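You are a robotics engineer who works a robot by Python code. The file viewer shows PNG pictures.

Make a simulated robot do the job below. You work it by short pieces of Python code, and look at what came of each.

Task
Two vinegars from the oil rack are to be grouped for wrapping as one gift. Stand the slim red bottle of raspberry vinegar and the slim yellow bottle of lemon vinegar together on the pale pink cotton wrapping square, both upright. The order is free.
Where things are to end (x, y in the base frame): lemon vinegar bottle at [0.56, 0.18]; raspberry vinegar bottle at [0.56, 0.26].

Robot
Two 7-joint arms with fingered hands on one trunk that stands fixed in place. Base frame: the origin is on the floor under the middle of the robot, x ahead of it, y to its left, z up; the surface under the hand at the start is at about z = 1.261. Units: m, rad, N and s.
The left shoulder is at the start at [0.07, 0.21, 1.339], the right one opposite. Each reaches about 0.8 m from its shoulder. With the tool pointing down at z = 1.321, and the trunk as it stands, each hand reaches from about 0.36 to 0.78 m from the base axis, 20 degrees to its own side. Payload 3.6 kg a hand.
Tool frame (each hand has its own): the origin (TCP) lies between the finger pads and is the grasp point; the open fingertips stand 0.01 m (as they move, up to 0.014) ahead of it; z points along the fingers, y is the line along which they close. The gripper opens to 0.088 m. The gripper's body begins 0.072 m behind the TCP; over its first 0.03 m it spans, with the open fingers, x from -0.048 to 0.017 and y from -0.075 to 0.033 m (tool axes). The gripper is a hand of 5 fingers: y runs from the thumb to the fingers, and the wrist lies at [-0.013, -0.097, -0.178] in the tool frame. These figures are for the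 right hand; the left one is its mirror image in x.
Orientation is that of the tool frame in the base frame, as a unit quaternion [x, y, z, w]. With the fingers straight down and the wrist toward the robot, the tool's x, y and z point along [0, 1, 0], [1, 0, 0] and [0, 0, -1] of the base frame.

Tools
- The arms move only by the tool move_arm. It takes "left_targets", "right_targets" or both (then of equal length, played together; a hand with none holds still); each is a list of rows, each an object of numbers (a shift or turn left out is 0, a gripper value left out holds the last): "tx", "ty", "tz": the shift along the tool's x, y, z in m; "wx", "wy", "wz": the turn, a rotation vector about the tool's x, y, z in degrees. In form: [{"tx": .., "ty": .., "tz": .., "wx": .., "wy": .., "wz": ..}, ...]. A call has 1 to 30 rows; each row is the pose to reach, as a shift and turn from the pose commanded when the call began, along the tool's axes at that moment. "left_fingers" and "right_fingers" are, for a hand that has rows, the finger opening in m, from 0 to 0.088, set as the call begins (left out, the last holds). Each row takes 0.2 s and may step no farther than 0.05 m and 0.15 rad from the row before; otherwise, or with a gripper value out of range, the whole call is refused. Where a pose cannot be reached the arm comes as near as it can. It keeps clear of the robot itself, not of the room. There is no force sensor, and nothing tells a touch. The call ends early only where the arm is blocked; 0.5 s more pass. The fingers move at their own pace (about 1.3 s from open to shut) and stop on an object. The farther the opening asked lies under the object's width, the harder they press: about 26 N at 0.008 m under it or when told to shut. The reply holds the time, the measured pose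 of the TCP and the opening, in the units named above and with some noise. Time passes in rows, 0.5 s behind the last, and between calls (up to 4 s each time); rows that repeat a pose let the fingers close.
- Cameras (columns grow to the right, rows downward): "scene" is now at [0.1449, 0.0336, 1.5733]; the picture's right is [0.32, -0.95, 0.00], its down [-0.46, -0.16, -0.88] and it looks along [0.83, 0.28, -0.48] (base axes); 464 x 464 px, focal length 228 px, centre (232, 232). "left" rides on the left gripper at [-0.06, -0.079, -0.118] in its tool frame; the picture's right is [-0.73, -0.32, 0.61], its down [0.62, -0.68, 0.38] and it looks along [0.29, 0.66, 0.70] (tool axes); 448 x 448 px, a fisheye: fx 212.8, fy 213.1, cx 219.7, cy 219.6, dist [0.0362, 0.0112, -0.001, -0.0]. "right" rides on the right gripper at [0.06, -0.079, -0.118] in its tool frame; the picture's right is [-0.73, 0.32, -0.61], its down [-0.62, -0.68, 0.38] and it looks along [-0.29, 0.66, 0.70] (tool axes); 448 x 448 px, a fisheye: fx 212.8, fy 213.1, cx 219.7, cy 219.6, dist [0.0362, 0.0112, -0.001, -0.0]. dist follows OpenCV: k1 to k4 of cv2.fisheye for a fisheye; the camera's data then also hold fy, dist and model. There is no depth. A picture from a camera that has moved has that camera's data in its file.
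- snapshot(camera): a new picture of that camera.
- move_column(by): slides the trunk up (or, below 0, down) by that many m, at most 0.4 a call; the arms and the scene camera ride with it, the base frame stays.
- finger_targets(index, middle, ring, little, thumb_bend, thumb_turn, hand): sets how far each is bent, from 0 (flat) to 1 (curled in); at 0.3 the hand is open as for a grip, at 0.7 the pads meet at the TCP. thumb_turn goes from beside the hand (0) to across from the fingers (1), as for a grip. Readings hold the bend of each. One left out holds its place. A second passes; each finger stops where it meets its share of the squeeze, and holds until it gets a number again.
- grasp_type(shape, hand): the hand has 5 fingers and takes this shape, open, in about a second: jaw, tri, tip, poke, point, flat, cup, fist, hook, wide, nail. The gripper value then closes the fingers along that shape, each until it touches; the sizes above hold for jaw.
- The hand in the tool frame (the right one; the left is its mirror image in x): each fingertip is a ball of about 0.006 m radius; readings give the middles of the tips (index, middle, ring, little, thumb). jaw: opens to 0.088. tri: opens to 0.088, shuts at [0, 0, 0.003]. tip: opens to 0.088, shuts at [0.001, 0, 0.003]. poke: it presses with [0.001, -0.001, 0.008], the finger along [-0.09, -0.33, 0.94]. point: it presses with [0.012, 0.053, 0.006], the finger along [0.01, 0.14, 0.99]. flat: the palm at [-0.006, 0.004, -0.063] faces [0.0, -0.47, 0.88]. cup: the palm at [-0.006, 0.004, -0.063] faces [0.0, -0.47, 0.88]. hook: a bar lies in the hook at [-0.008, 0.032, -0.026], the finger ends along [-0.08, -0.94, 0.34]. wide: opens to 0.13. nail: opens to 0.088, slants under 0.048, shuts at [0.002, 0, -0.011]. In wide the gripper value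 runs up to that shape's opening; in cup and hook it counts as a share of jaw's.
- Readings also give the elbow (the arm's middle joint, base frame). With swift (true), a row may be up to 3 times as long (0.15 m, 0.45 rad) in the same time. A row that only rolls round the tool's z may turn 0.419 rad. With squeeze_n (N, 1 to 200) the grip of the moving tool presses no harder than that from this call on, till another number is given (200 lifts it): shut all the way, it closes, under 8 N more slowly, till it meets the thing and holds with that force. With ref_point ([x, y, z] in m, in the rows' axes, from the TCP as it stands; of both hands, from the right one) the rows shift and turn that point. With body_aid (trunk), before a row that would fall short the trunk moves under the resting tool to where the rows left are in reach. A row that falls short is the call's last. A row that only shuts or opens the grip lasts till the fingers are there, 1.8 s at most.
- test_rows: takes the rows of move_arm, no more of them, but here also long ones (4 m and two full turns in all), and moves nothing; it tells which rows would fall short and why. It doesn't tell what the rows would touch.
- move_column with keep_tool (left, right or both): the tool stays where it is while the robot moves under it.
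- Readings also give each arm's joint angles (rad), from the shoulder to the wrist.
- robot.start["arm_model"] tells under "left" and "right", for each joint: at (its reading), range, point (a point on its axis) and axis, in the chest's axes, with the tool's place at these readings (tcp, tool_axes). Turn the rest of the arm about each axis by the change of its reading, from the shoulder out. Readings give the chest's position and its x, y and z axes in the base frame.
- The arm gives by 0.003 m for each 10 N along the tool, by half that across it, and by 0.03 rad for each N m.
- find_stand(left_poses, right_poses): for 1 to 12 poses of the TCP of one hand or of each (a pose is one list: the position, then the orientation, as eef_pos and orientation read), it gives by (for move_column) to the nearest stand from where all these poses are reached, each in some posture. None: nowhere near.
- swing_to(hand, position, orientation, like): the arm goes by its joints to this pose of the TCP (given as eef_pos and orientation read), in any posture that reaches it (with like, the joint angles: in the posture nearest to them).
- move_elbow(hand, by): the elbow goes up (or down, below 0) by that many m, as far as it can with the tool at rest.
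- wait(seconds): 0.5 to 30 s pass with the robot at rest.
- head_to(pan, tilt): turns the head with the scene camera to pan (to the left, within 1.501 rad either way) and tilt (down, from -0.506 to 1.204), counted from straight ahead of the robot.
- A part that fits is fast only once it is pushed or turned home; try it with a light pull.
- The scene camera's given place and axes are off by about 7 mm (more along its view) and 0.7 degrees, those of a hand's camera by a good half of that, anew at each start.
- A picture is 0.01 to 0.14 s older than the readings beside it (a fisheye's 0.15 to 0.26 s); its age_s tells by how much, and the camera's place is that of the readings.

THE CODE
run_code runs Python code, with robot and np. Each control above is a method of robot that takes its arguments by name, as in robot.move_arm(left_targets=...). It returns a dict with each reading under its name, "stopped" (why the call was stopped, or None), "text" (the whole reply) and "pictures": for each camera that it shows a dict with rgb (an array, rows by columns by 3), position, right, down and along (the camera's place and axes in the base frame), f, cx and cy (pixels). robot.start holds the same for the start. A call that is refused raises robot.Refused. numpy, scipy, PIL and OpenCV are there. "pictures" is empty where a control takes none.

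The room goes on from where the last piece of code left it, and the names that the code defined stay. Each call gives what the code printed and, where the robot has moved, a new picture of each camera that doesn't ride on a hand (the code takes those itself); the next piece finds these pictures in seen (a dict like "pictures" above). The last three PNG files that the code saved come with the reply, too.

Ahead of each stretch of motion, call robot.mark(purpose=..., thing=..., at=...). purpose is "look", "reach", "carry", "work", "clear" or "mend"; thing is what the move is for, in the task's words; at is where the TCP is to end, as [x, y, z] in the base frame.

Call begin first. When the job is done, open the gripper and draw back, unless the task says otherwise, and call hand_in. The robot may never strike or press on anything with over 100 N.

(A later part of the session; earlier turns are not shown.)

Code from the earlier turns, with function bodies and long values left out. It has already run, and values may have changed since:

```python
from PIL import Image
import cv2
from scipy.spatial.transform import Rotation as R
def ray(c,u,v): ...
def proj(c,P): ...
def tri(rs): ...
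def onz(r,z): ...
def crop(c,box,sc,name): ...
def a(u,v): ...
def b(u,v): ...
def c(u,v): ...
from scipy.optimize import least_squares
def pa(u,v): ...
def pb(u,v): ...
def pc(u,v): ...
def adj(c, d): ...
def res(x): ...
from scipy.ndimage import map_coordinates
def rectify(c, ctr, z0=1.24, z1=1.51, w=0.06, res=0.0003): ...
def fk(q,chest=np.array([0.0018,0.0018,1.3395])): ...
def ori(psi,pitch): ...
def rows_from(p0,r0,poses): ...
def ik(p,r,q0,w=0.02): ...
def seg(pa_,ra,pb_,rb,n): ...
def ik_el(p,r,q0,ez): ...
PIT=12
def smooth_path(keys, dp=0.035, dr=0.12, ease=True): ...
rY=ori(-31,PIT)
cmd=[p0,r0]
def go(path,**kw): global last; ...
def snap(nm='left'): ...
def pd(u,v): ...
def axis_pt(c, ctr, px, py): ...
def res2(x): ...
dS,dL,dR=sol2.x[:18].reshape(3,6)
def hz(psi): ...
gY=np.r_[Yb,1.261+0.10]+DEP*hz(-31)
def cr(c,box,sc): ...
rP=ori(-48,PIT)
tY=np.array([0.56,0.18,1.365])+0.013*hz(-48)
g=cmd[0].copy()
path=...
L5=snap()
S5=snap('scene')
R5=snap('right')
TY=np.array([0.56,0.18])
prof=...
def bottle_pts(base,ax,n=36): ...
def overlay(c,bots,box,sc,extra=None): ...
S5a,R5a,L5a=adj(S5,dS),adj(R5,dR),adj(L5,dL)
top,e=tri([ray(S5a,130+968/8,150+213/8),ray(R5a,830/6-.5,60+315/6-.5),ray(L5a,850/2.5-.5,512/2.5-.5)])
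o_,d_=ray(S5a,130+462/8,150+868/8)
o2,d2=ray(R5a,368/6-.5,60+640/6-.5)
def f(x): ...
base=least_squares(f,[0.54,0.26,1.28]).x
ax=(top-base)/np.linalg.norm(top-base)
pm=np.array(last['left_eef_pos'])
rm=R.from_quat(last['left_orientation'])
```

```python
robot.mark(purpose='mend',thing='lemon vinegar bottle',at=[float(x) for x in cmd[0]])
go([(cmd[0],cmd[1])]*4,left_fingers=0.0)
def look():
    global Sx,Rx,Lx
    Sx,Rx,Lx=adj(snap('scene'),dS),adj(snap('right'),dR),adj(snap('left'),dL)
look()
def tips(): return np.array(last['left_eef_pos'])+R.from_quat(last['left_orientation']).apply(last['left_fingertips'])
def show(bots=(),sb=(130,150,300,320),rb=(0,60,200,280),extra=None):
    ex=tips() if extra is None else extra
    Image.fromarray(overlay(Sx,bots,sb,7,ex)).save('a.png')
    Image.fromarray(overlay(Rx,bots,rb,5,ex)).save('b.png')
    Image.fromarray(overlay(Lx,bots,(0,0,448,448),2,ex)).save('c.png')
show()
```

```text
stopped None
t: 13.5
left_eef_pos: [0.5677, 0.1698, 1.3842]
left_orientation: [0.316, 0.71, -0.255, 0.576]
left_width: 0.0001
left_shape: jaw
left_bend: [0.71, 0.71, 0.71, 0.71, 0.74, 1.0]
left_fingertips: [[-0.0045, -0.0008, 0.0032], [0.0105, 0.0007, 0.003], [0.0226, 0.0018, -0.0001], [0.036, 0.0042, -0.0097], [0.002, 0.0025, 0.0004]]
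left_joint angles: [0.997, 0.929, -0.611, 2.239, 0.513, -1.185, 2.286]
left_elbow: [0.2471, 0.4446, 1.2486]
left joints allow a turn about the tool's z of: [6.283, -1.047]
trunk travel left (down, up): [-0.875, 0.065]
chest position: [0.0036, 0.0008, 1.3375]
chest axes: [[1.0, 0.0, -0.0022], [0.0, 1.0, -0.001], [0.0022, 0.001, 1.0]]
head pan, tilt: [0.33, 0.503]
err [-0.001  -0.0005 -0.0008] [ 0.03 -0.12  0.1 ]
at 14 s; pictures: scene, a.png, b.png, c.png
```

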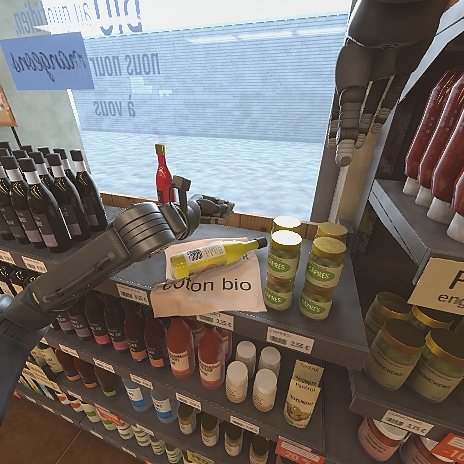

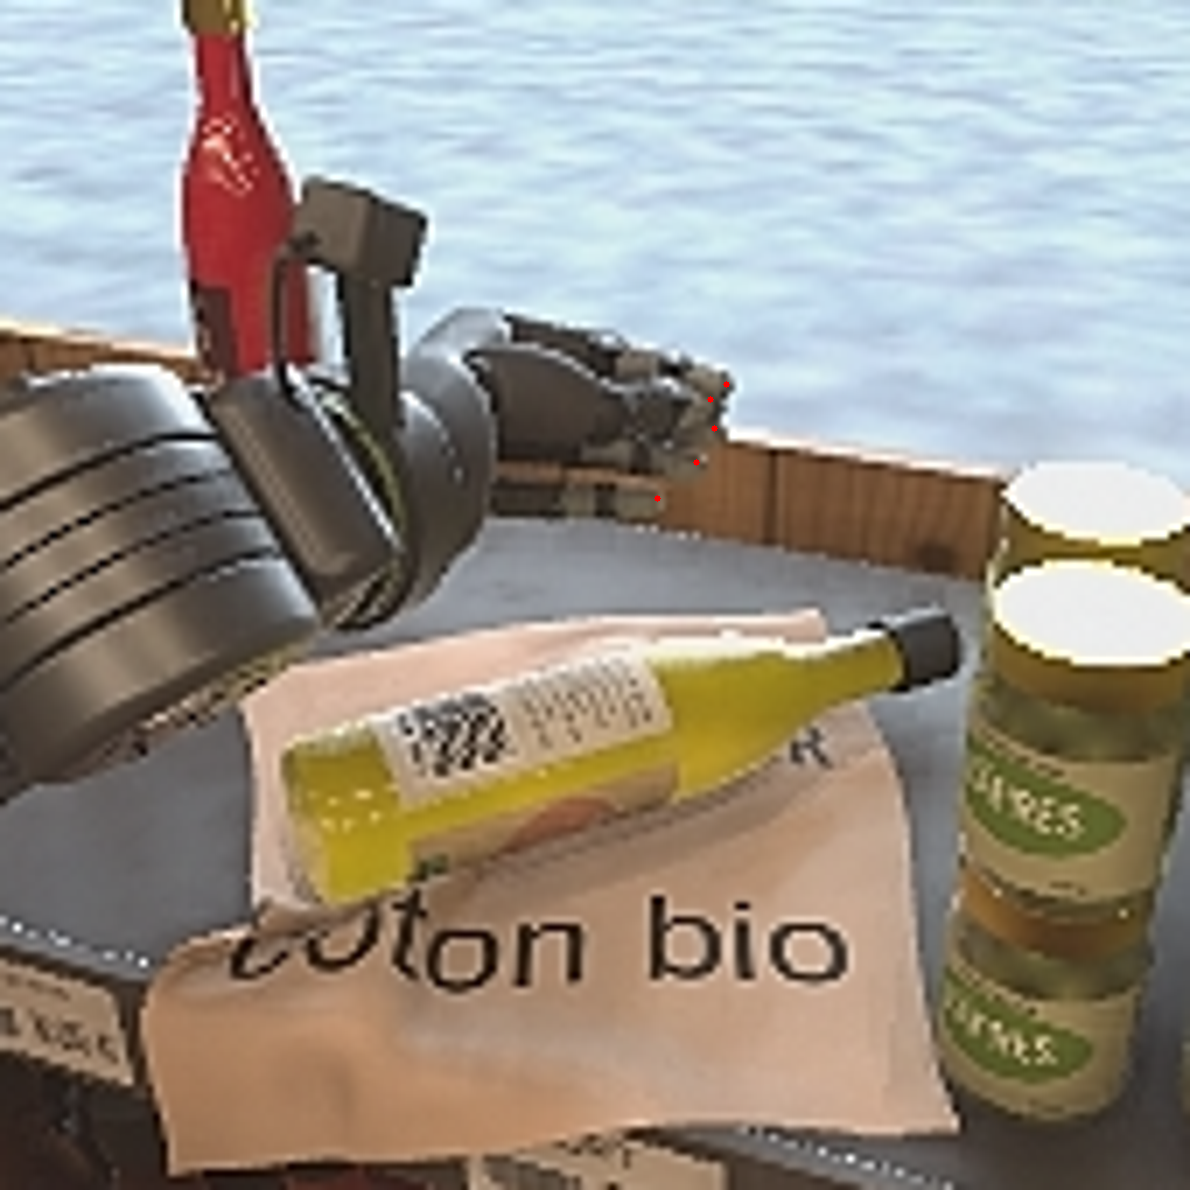

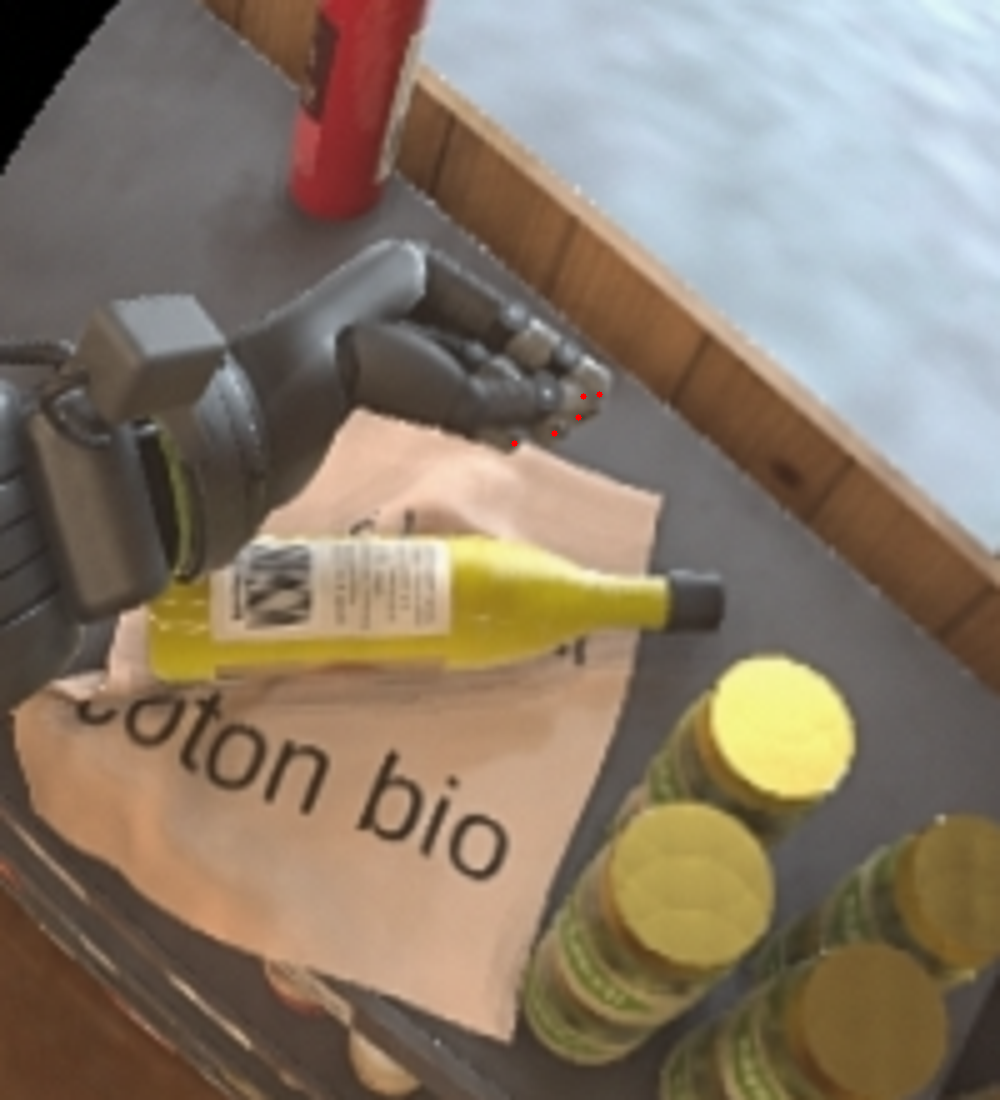

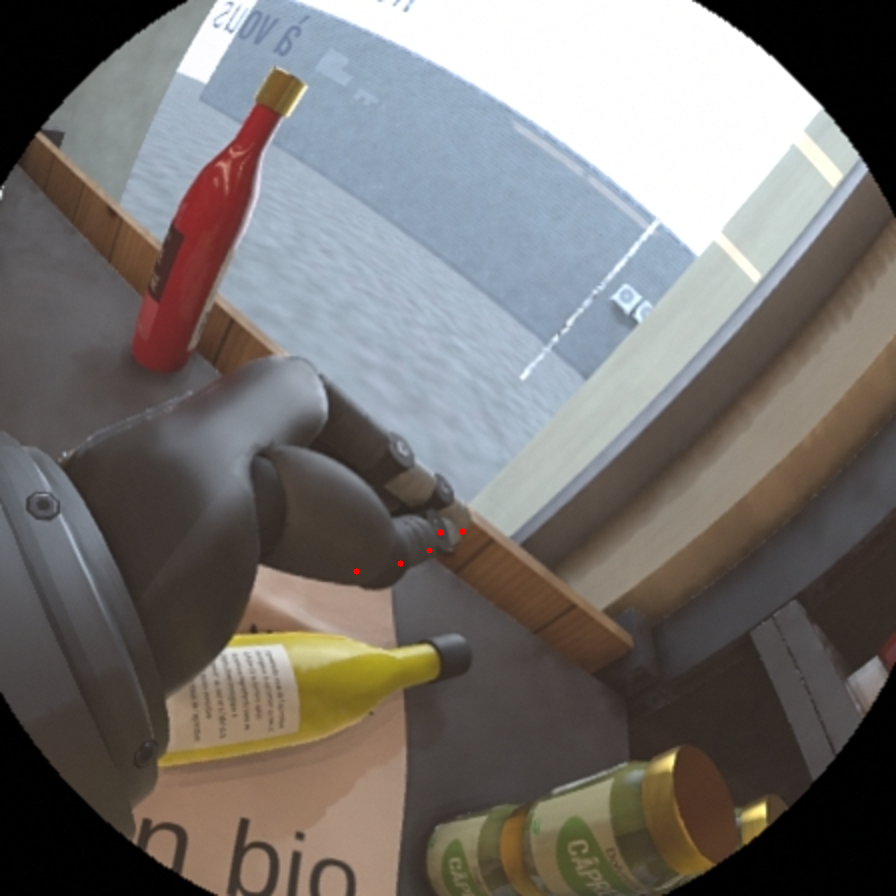

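```python
def sa(u,v,box=(130,150),sc=7): return ray(Sx,box[0]+u/sc,box[1]+v/sc)
def ra(u,v,box=(0,60),sc=5): return ray(Rx,box[0]+u/sc-.5,box[1]+v/sc-.5)
def la(u,v,sc=2): return ray(Lx,u/sc-.5,v/sc-.5)
capc,e=tri([sa(915,648),ra(693,602),la(449,655)]);print('cap middle',capc,e)
def linefit():
    cons=[sa(320,822),sa(500,765),ra(200,612),ra(400,603),la(200,698)]
    def f(x):
        b=x[:3];axx=x[3:]-b;L=np.linalg.norm(axx);axx=axx/L;r=[]
        for o,d in cons:
            n=np.cross(d,axx);r.append((b-o)@n/np.linalg.norm(n))
        o,d=cons[0]
        return np.r_[r,(b+axx*0.2115-capc)*2,3*(L-0.2235)]
    o=least_squares(f,[0.49,0.27,1.288,0.6,0.09,1.288]);print(o.fun.round(4));b=o.x[:3];axx=o.x[3:]-b;return b,axx/np.linalg.norm(axx)
base,ax=linefit();print(base,ax,np.degrees(np.arctan2(ax[1],ax[0])))
show([(base,ax)])
def topdown(c,z=1.263,x0=0.36,x1=0.74,y0=0.0,y1=0.5,res=0.0005):
    xs=np.arange(x1,x0,-res);ys=np.arange(y1,y0,-res);Yg,Xg=np.meshgrid(ys,xs)
    uv=proj(c,np.c_[Xg.ravel(),Yg.ravel(),np.full(Xg.size,z)])
    if c.get('model')!='fisheye': uv=uv-0.5
    im=np.stack([map_coordinates(c['rgb'][...,k].astype(float),[uv[:,1],uv[:,0]],order=1) for k in range(3)],1).reshape(len(xs),len(ys),3).clip(0,255).astype(np.uint8).copy()
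    px=lambda x,y:(int((y1-y)/res),int((x1-x)/res))
    for x in np.arange(0.4,x1,0.05):
        im[px(x,0)[1],::8]=(0,255,0);cv2.putText(im,'%.2f'%x,(2,px(x,0)[1]-2),0,0.45,(0,255,0))
    for y in np.arange(0.05,y1-0.01,0.05):
        im[::8,px(0,y)[0]]=(0,255,0);cv2.putText(im,'%.2f'%y,(px(0,y)[0]+2,12),0,0.45,(0,255,0))
    cv2.polylines(im,[np.array([px(*p) for p in CL0])],True,(255,0,0),1)
    for p in ((0.56,0.18),(0.56,0.26)): cv2.circle(im,px(*p),int(0.025/res),(0,0,255),1)
    return im
CL0=[(0.4323,0.3341),(0.4275,0.1146),(0.6848,0.1087),(0.69,0.3283)]
Image.fromarray(np.hstack([topdown(Sx),topdown(Rx)])).save('c.png')
```

```text
cap middle [0.60940939 0.10846195 1.28523775] [0.0019, 0.0012, 0.0028]
[-0.      0.001  -0.0012 -0.0005  0.0013  0.0001  0.0001  0.0001 -0.    ]
[0.45187384 0.24957898 1.28613028] [ 0.74513172 -0.66690522 -0.00401924] -41.82906926418331
at 14 s; pictures: a.png, b.png, c.png
```

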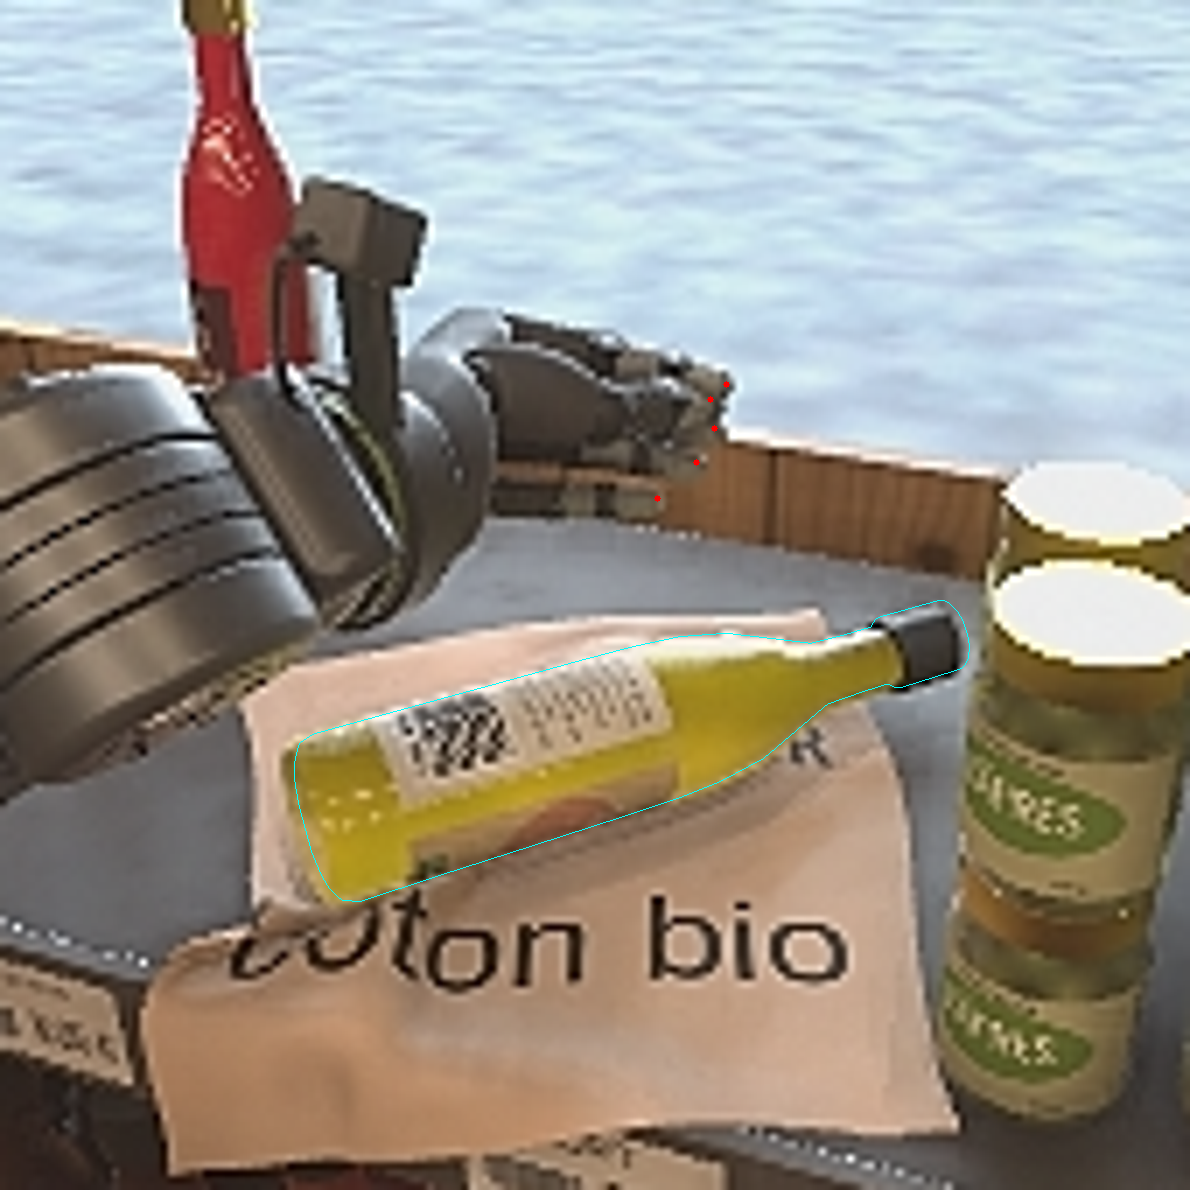

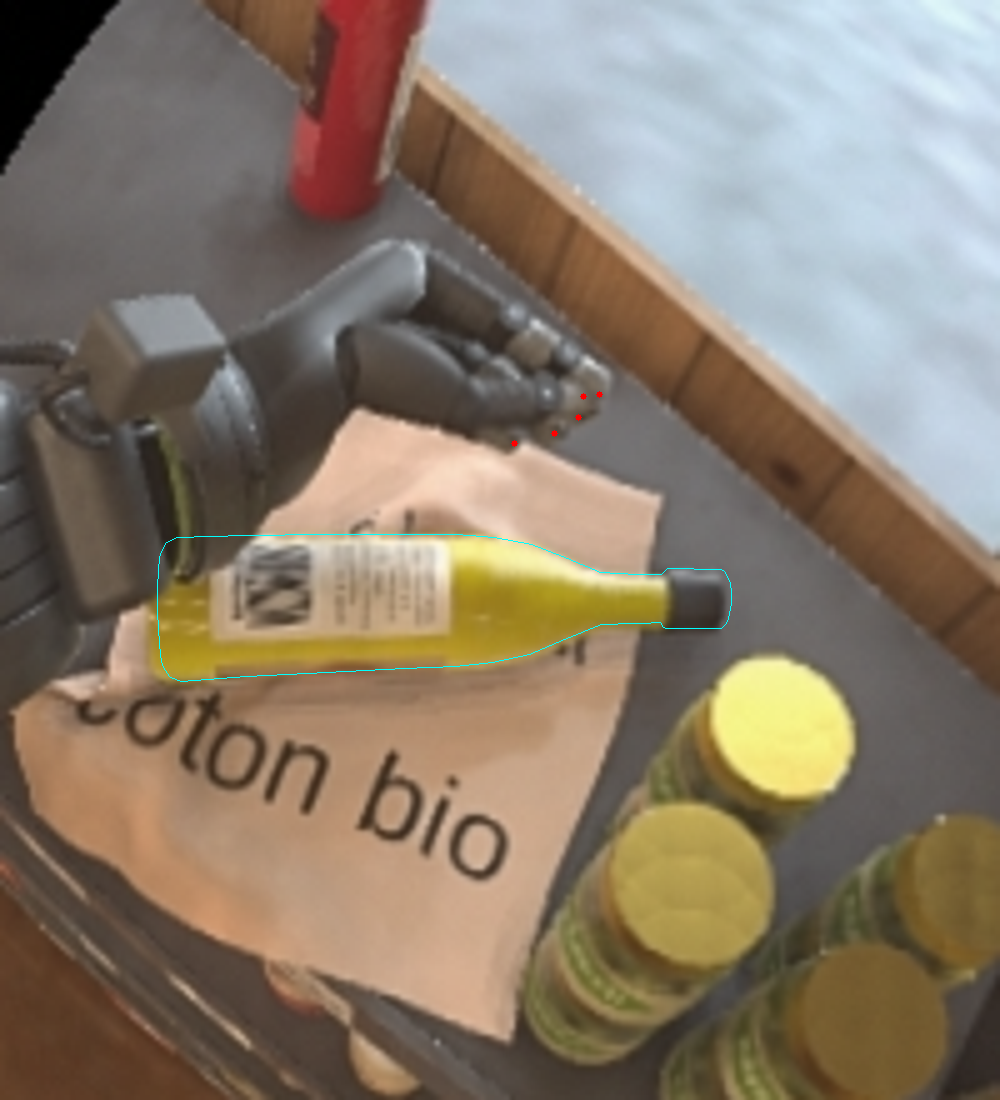

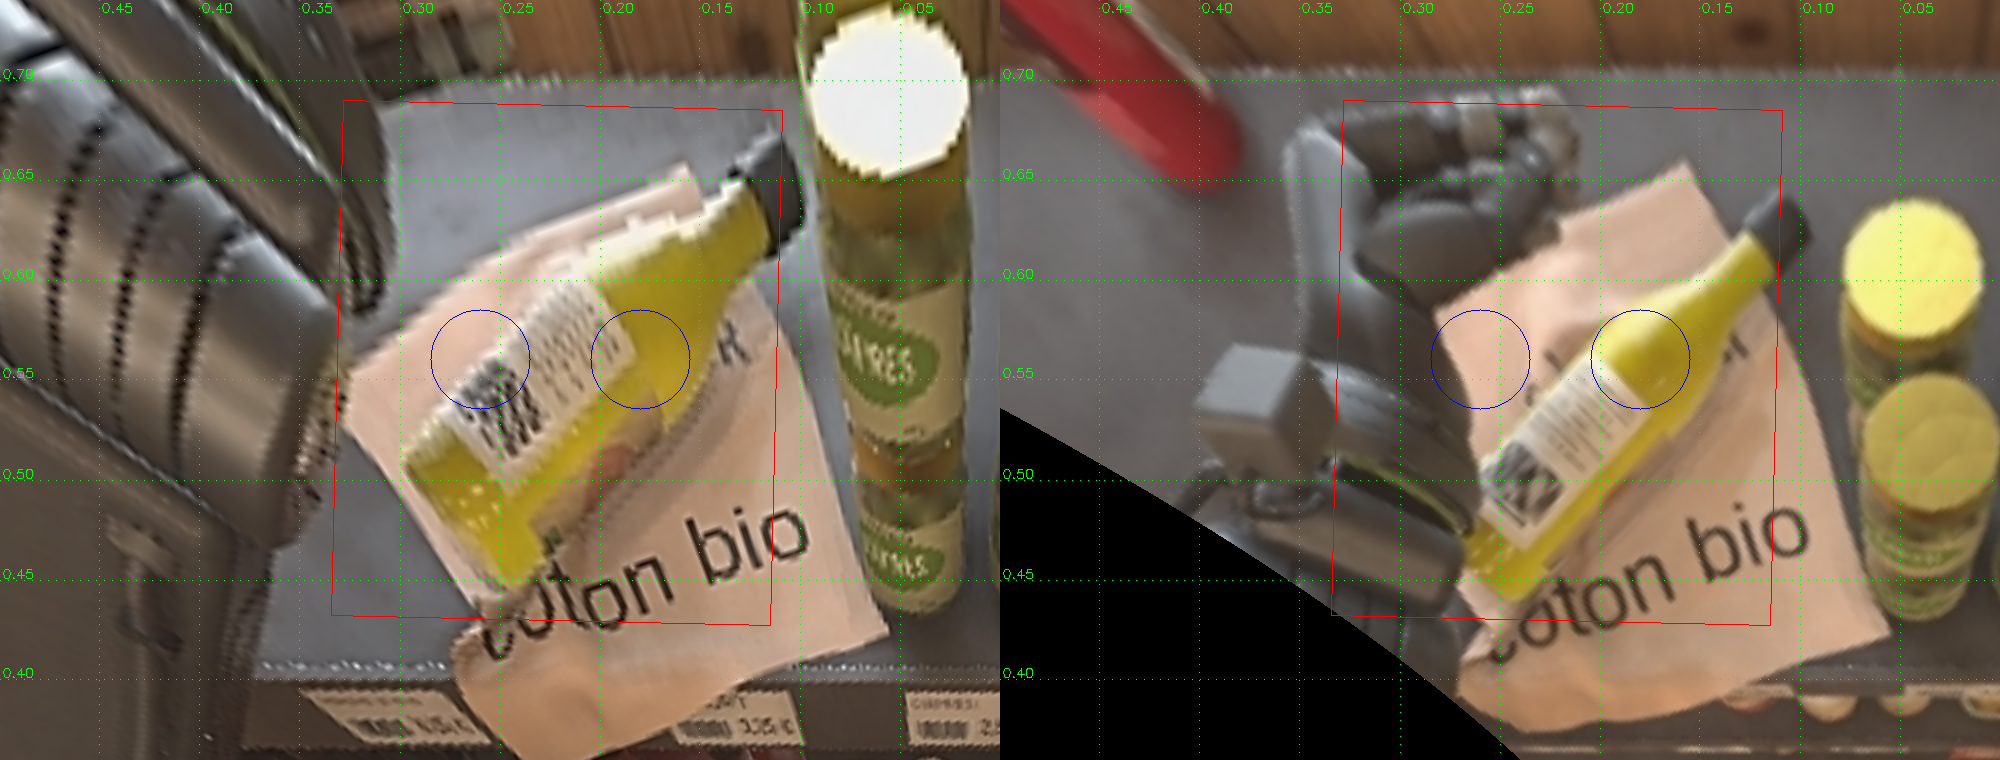

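```python
pm=np.array(last['left_eef_pos']);rm=R.from_quat(last['left_orientation'])
hc,e=tri([sa(365,235),ra(155,355)]);print('camera housing centre in tool',rm.inv().apply(hc-pm).round(3),e)
hcT=rm.inv().apply(hc-pm)
JARS=[(0.5127,0.0487),(0.4555,0.0422)]
def jar_clear(P):
    return min(np.hypot(max(np.hypot(P[0]-x,P[1]-y)-0.029,0),max(P[2]-1.395,0)) for x,y in JARS)
baseL=base-0.0025*ax;axL=np.array([ax[0],ax[1],0]);hd=np.degrees(np.arctan2(ax[1],ax[0]))
def lie_pose(h,pitch,roll,dep):
    r=R.from_rotvec(axL*np.radians(roll))*ori(hd,pitch)
    return baseL+h*axL+dep*r.apply([0,0,1]),r
for h,pit,rol in ((0.1,90,0),(0.095,90,-8),(0.095,88,-8),(0.095,88,-10),(0.09,88,-8),(0.09,86,-6),(0.095,88,8)):
    p,r=lie_pose(h,pit,rol,0.003)
    print(h,pit,rol,p.round(3),'housing centre to jars',round(jar_clear(p+r.apply(hcT)),3),'wrist',(p+r.apply([0.013,-0.097,-0.178])).round(3),'tips z',(p+r.apply([[0.009,0.042,0.003],[0,-0.042,0.002]]))[:,2].round(4))
```

```text
camera housing centre in tool [-0.061 -0.085 -0.132] [0.0006, 0.0006]
0.1 90 0 [0.525 0.185 1.283] housing centre to jars 0.02 wrist [0.45  0.121 1.461] tips z [1.2801 1.2811]
0.095 90 -8 [0.521 0.188 1.283] housing centre to jars 0.037 wrist [0.463 0.143 1.473] tips z [1.2744 1.287 ]
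0.095 88 -8 [0.521 0.188 1.283] housing centre to jars 0.041 wrist [0.459 0.147 1.472] tips z [1.274 1.287]
0.095 88 -10 [0.521 0.187 1.283] housing centre to jars 0.045 wrist [0.463 0.152 1.475] tips z [1.2726 1.2885]
0.09 88 -8 [0.517 0.191 1.283] housing centre to jars 0.043 wrist [0.455 0.15  1.472] tips z [1.274 1.287]
0.09 86 -6 [0.517 0.191 1.283] housing centre to jars 0.042 wrist [0.446 0.15  1.469] tips z [1.2752 1.2856]
0.095 88 8 [0.521 0.188 1.283] housing centre to jars 0.009 wrist [0.426 0.111 1.445] tips z [1.2857 1.2753]
at 14 s; pictures: none, as the robot has not moved
```

```python
gL,rL=lie_pose(0.093,88,-8,0.003)
preL=gL-0.06*rL.apply([0,0,1])
path=smooth_path([(cmd[0],cmd[1]),(np.array([0.55,0.185,1.385]),R.from_rotvec(axL*np.radians(-4))*ori(-40,50)),(preL,rL)],dp=0.03,dr=0.125)
rU=lambda psi: R.from_euler('z',psi-hd,degrees=True)*R.from_rotvec(np.array([-axL[1],axL[0],0])*np.radians(-90))*rL
print(rU(-20).as_matrix().round(2))
rest=[(gL,rL),(gL+[0,0,0.08],rL),(np.array([0.53,0.28,1.42]),ori(-30,45)),(np.array([0.52,0.45,1.40]),rU(-15)),(np.array([0.52,0.45,1.355]),rU(-15))]
print(len(path),robot.test_rows(left_targets=rows_from(cmd[0],cmd[1],path+rest))['text'].split('\n')[0])
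q=np.array(last['left_joint angles'])
for p,r in path:
    q,e=ik(p,r,q);print(p.round(3),q.round(2),round(e,3),fk(q)[2][3].round(2),fk(q)[2][5].round(2),round(jar_clear(p+r.apply(hcT)),3))
pp,rr=path[-1]
for p,r in rest:
    for p_,r_ in seg(pp,rr,p,r,8): q,e=ik(p_,r_,q)
    pp,rr=p,r;print(p.round(3),q.round(2),round(e,3),fk(q)[2][3].round(2),fk(q)[2][5].round(2))
```

```text
[[ 0.03  0.47  0.88]
 [-0.02  0.88 -0.47]
 [-1.   -0.    0.03]]
13 every row is in reach
[0.567 0.172 1.385] [ 1.04  0.92 -0.63  2.22  0.56 -1.25  2.25] 0.0 [0.25 0.44 1.26] [0.38 0.23 1.42] 0.152
[0.565 0.174 1.385] [ 1.13  0.9  -0.66  2.2   0.64 -1.39  2.2 ] 0.0 [0.27 0.44 1.27] [0.38 0.23 1.44] 0.153
[0.562 0.177 1.385] [ 1.4   0.97 -0.93  2.16  0.78 -1.41  2.26] 0.0 [0.26 0.45 1.33] [0.38 0.22 1.46] 0.155
[0.558 0.179 1.385] [ 1.69  1.   -1.22  2.12  0.93 -1.41  2.29] 0.0 [0.26 0.45 1.37] [0.38 0.21 1.48] 0.156
[0.555 0.182 1.385] [ 1.94  0.99 -1.47  2.07  1.07 -1.41  2.28] 0.0 [0.25 0.45 1.41] [0.39 0.21 1.5 ] 0.158
[0.551 0.184 1.385] [ 2.14  0.94 -1.66  2.01  1.21 -1.41  2.23] 0.0 [0.24 0.44 1.45] [0.4  0.2  1.51] 0.159
[0.547 0.186 1.384] [ 2.28  0.88 -1.82  1.95  1.34 -1.41  2.17] 0.0 [0.24 0.43 1.48] [0.4  0.19 1.53] 0.157
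[0.543 0.189 1.38 ] [ 2.39  0.81 -1.95  1.89  1.46 -1.41  2.09] 0.0 [0.24 0.41 1.5 ] [0.41 0.19 1.54] 0.151
[0.539 0.191 1.373] [ 2.46  0.74 -2.06  1.84  1.57 -1.41  2.01] 0.0 [0.23 0.4  1.52] [0.43 0.18 1.54] 0.142
[0.534 0.193 1.365] [ 2.5   0.67 -2.15  1.79  1.67 -1.41  1.92] 0.0 [0.23 0.38 1.54] [0.44 0.17 1.54] 0.13
[0.529 0.194 1.355] [ 2.54  0.6  -2.24  1.74  1.76 -1.41  1.83] 0.0 [0.24 0.37 1.55] [0.45 0.16 1.54] 0.116
[0.525 0.196 1.346] [ 2.55  0.54 -2.3   1.71  1.83 -1.41  1.75] 0.0 [0.24 0.35 1.56] [0.46 0.16 1.53] 0.104
[0.523 0.196 1.343] [ 2.56  0.52 -2.33  1.7   1.86 -1.41  1.71] 0.0 [0.24 0.34 1.56] [0.46 0.16 1.53] 0.098
[0.519 0.189 1.283] [ 2.49  0.52 -2.37  1.82  1.78 -1.31  1.85] 0.0 [0.25 0.34 1.55] [0.46 0.15 1.47]
[0.519 0.189 1.363] [ 2.61  0.47 -2.36  1.66  1.94 -1.41  1.67] 0.0 [0.23 0.33 1.57] [0.46 0.15 1.55]
[0.53 0.28 1.42] [ 2.92  0.93 -2.53  2.06  1.36 -1.12  2.31] 0.0 [0.14 0.45 1.53] [0.36 0.26 1.54]
[0.52 0.45 1.4 ] [ 2.96  1.96 -2.54  2.16  0.44 -0.79  2.4 ] 0.0 [0.08 0.5  1.24] [0.32 0.43 1.38]
[0.52  0.45  1.355] [ 2.86  2.03 -2.57  2.17  0.3  -0.7   2.47] 0.0 [0.06 0.49 1.22] [0.32 0.43 1.34]
at 14 s; pictures: scene
```

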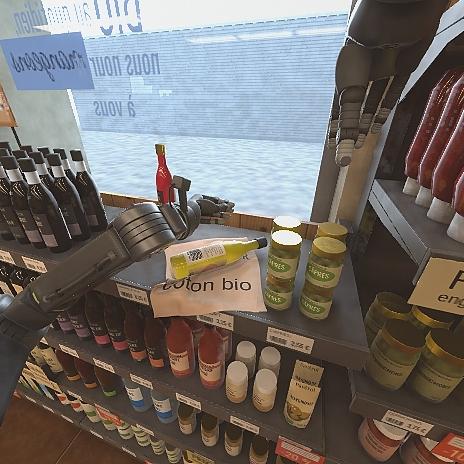

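```python
robot.mark(purpose='mend',thing='lemon vinegar bottle',at=[float(x) for x in preL])
go(path,left_fingers=0.076)
look();show([(baseL,axL)])
```

```text
stopped None
t: 17.5
left_eef_pos: [0.5234, 0.1958, 1.3426]
left_orientation: [0.357, 0.932, -0.07, -0.008]
left_width: 0.0757
left_shape: jaw
left_bend: [0.35, 0.36, 0.36, 0.36, 0.36, 0.98]
left_fingertips: [[-0.0046, 0.0437, 0.0029], [0.0089, 0.0439, 0.0031], [0.023, 0.0442, 0.0004], [0.0358, 0.0444, -0.0138], [0.0, -0.0447, 0.0016]]
left_joint angles: [2.573, 0.517, -2.337, 1.709, 1.866, -1.41, 1.716]
left_elbow: [0.2351, 0.342, 1.5623]
left joints allow a turn about the tool's z of: [2.443, -0.175]
trunk travel left (down, up): [-0.875, 0.065]
chest position: [0.0026, 0.0022, 1.3397]
chest axes: [[1.0, 0.0, -0.0023], [0.0, 1.0, -0.0004], [0.0023, 0.0004, 1.0]]
head pan, tilt: [0.33, 0.503]
err [ 0.0003 -0.0007  0.    ] [ 0.12 -0.14 -0.22]
at 17 s; pictures: scene, a.png, b.png, c.png
```

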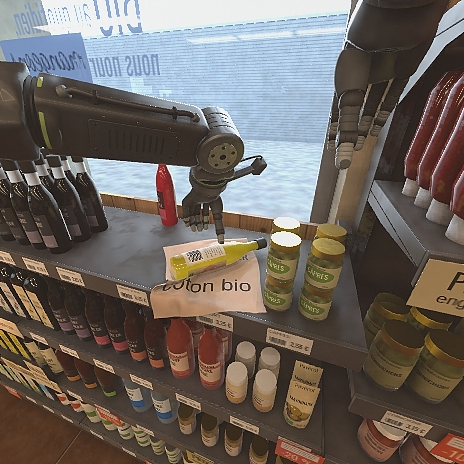

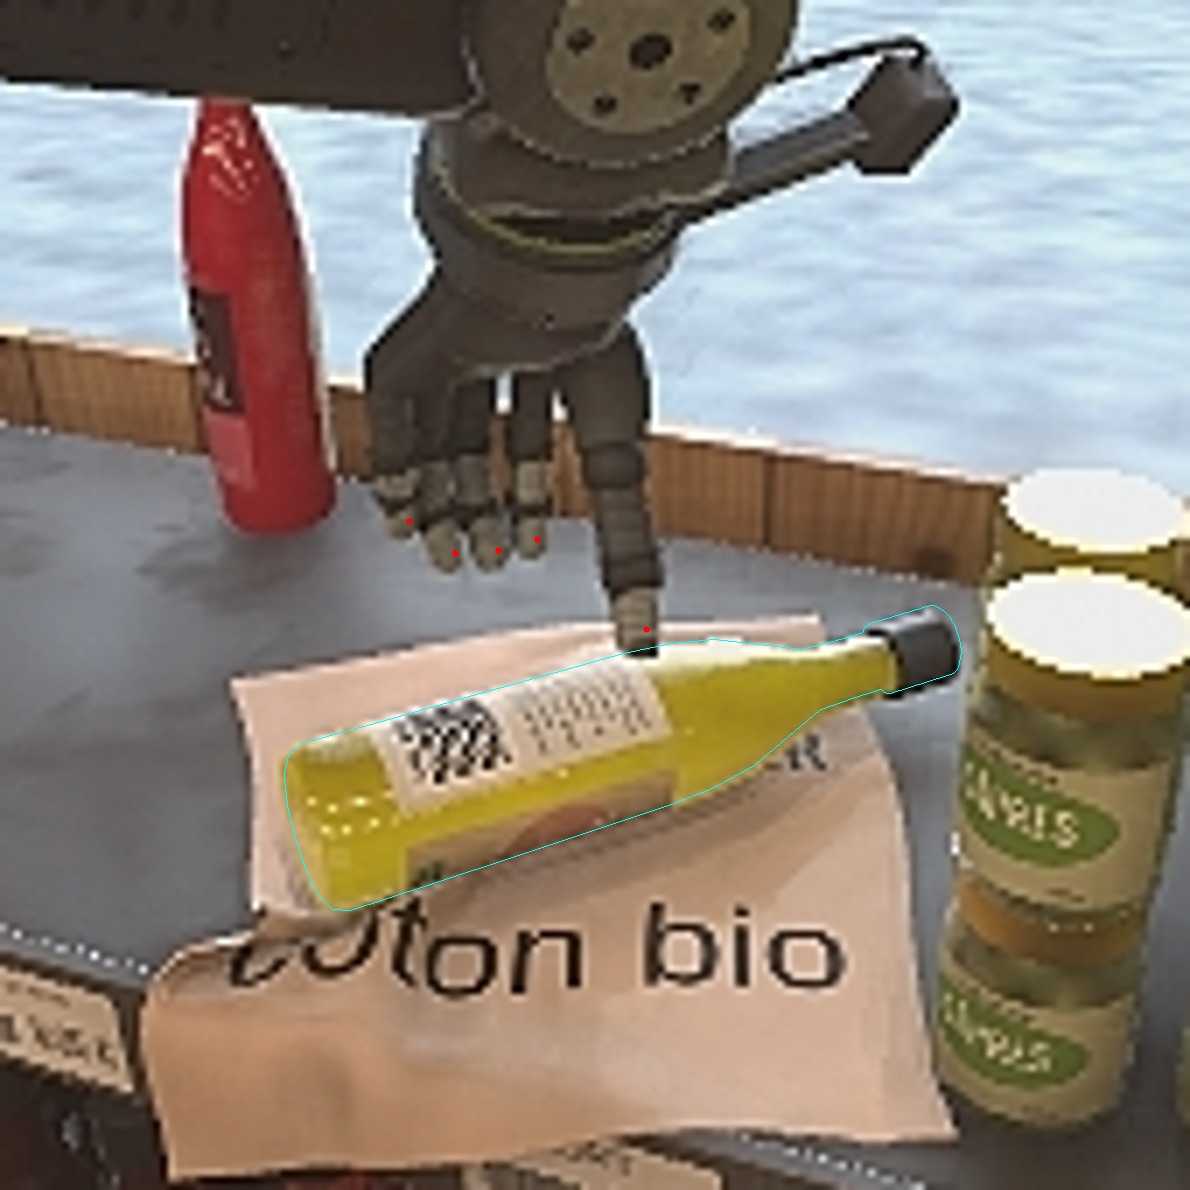

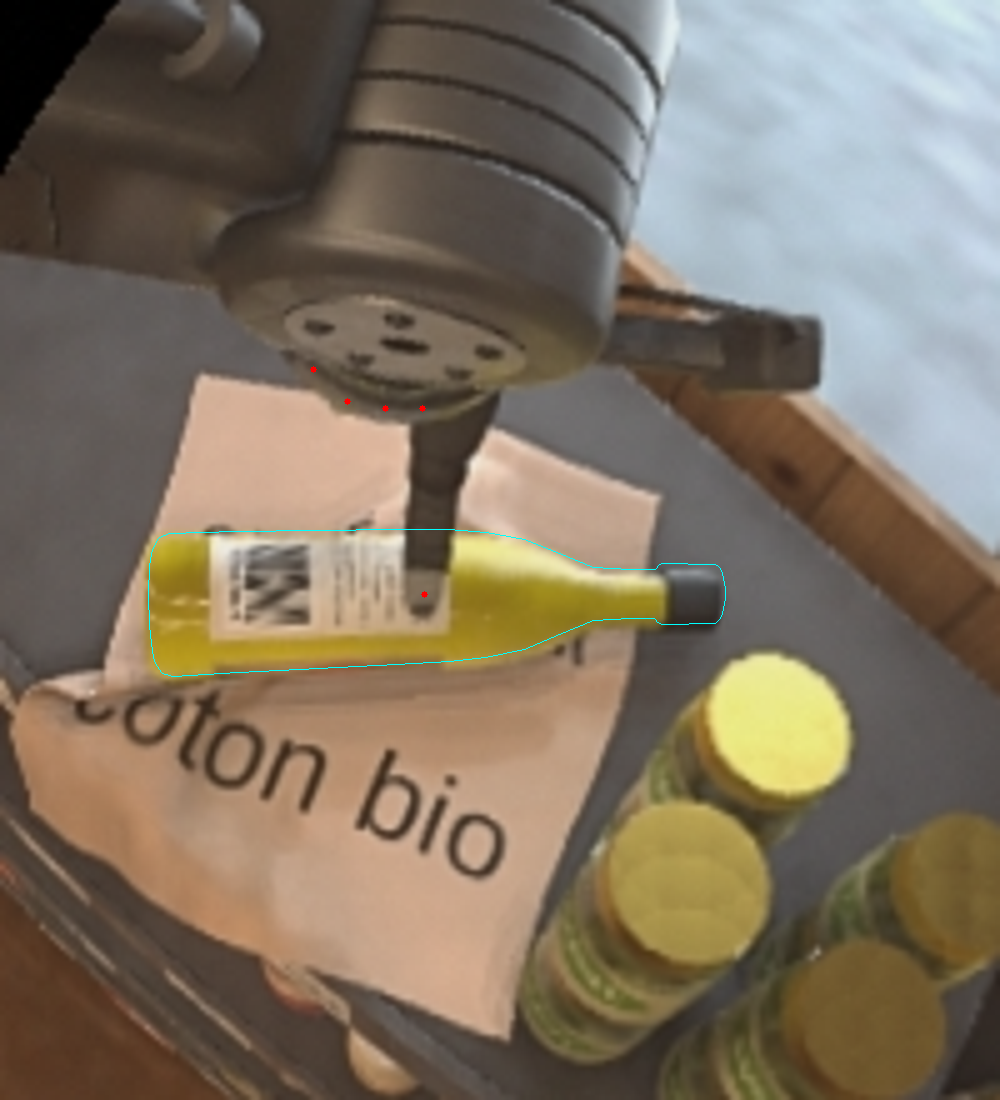

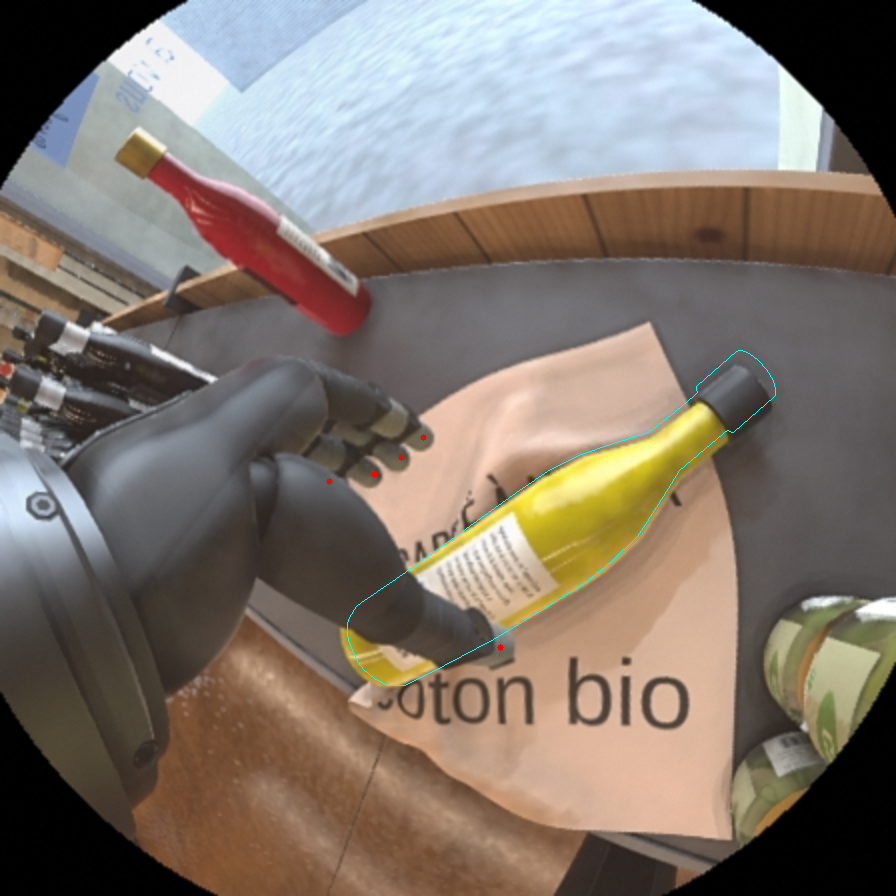

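```python
gL2=gL-0.0015*rL.apply([0,1,0])+[0,0,-0.0015]
robot.mark(purpose='mend',thing='lemon vinegar bottle',at=[float(x) for x in gL2])
go(smooth_path([(cmd[0],cmd[1]),(gL2,rL)],dp=0.018))
go([(gL2,rL)]*4,left_fingers=0.0)
look();show([(baseL,axL)])
```

```text
stopped None
t: 18.9
left_eef_pos: [0.5168, 0.1869, 1.2815]
left_orientation: [0.357, 0.932, -0.07, -0.008]
left_width: 0.0757
left_shape: jaw
left_bend: [0.35, 0.36, 0.36, 0.36, 0.36, 0.98]
left_fingertips: [[-0.0046, 0.0437, 0.0029], [0.0089, 0.0439, 0.0031], [0.023, 0.0442, 0.0004], [0.0358, 0.0444, -0.0138], [0.0, -0.0447, 0.0016]]
left_joint angles: [2.531, 0.492, -2.41, 1.838, 1.803, -1.279, 1.862]
left_elbow: [0.2462, 0.3357, 1.5532]
left joints allow a turn about the tool's z of: [2.618, -0.349]
trunk travel left (down, up): [-0.875, 0.065]
chest position: [0.0026, 0.0011, 1.3374]
chest axes: [[1.0, 0.0, -0.0022], [0.0, 1.0, -0.0005], [0.0022, 0.0005, 1.0]]
head pan, tilt: [0.33, 0.503]
err [-0.0013 -0.0008 -0.0004] [ 0.12 -0.14 -0.22]
stopped None
t: 21.3
left_eef_pos: [0.5164, 0.1868, 1.281]
left_orientation: [0.357, 0.932, -0.07, -0.008]
left_width: 0.0328
left_shape: jaw
left_bend: [0.53, 0.53, 0.53, 0.46, 0.55, 0.99]
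left_fingertips: [[-0.0051, 0.0241, 0.003], [0.0107, 0.0242, 0.003], [0.0243, 0.0253, 0.0004], [0.0356, 0.0341, -0.0103], [-0.0021, -0.027, 0.0036]]
left_joint angles: [2.531, 0.492, -2.41, 1.838, 1.803, -1.278, 1.862]
left_elbow: [0.2462, 0.3357, 1.5532]
left joints allow a turn about the tool's z of: [2.618, -0.349]
trunk travel left (down, up): [-0.875, 0.065]
chest position: [0.0029, 0.0013, 1.3374]
chest axes: [[1.0, 0.0, -0.0025], [0.0, 1.0, -0.0007], [0.0025, 0.0007, 1.0]]
head pan, tilt: [0.33, 0.503]
err [-0.0017 -0.0009 -0.0009] [ 0.12 -0.14 -0.22]
at 21 s; pictures: scene, a.png, b.png, c.png
```

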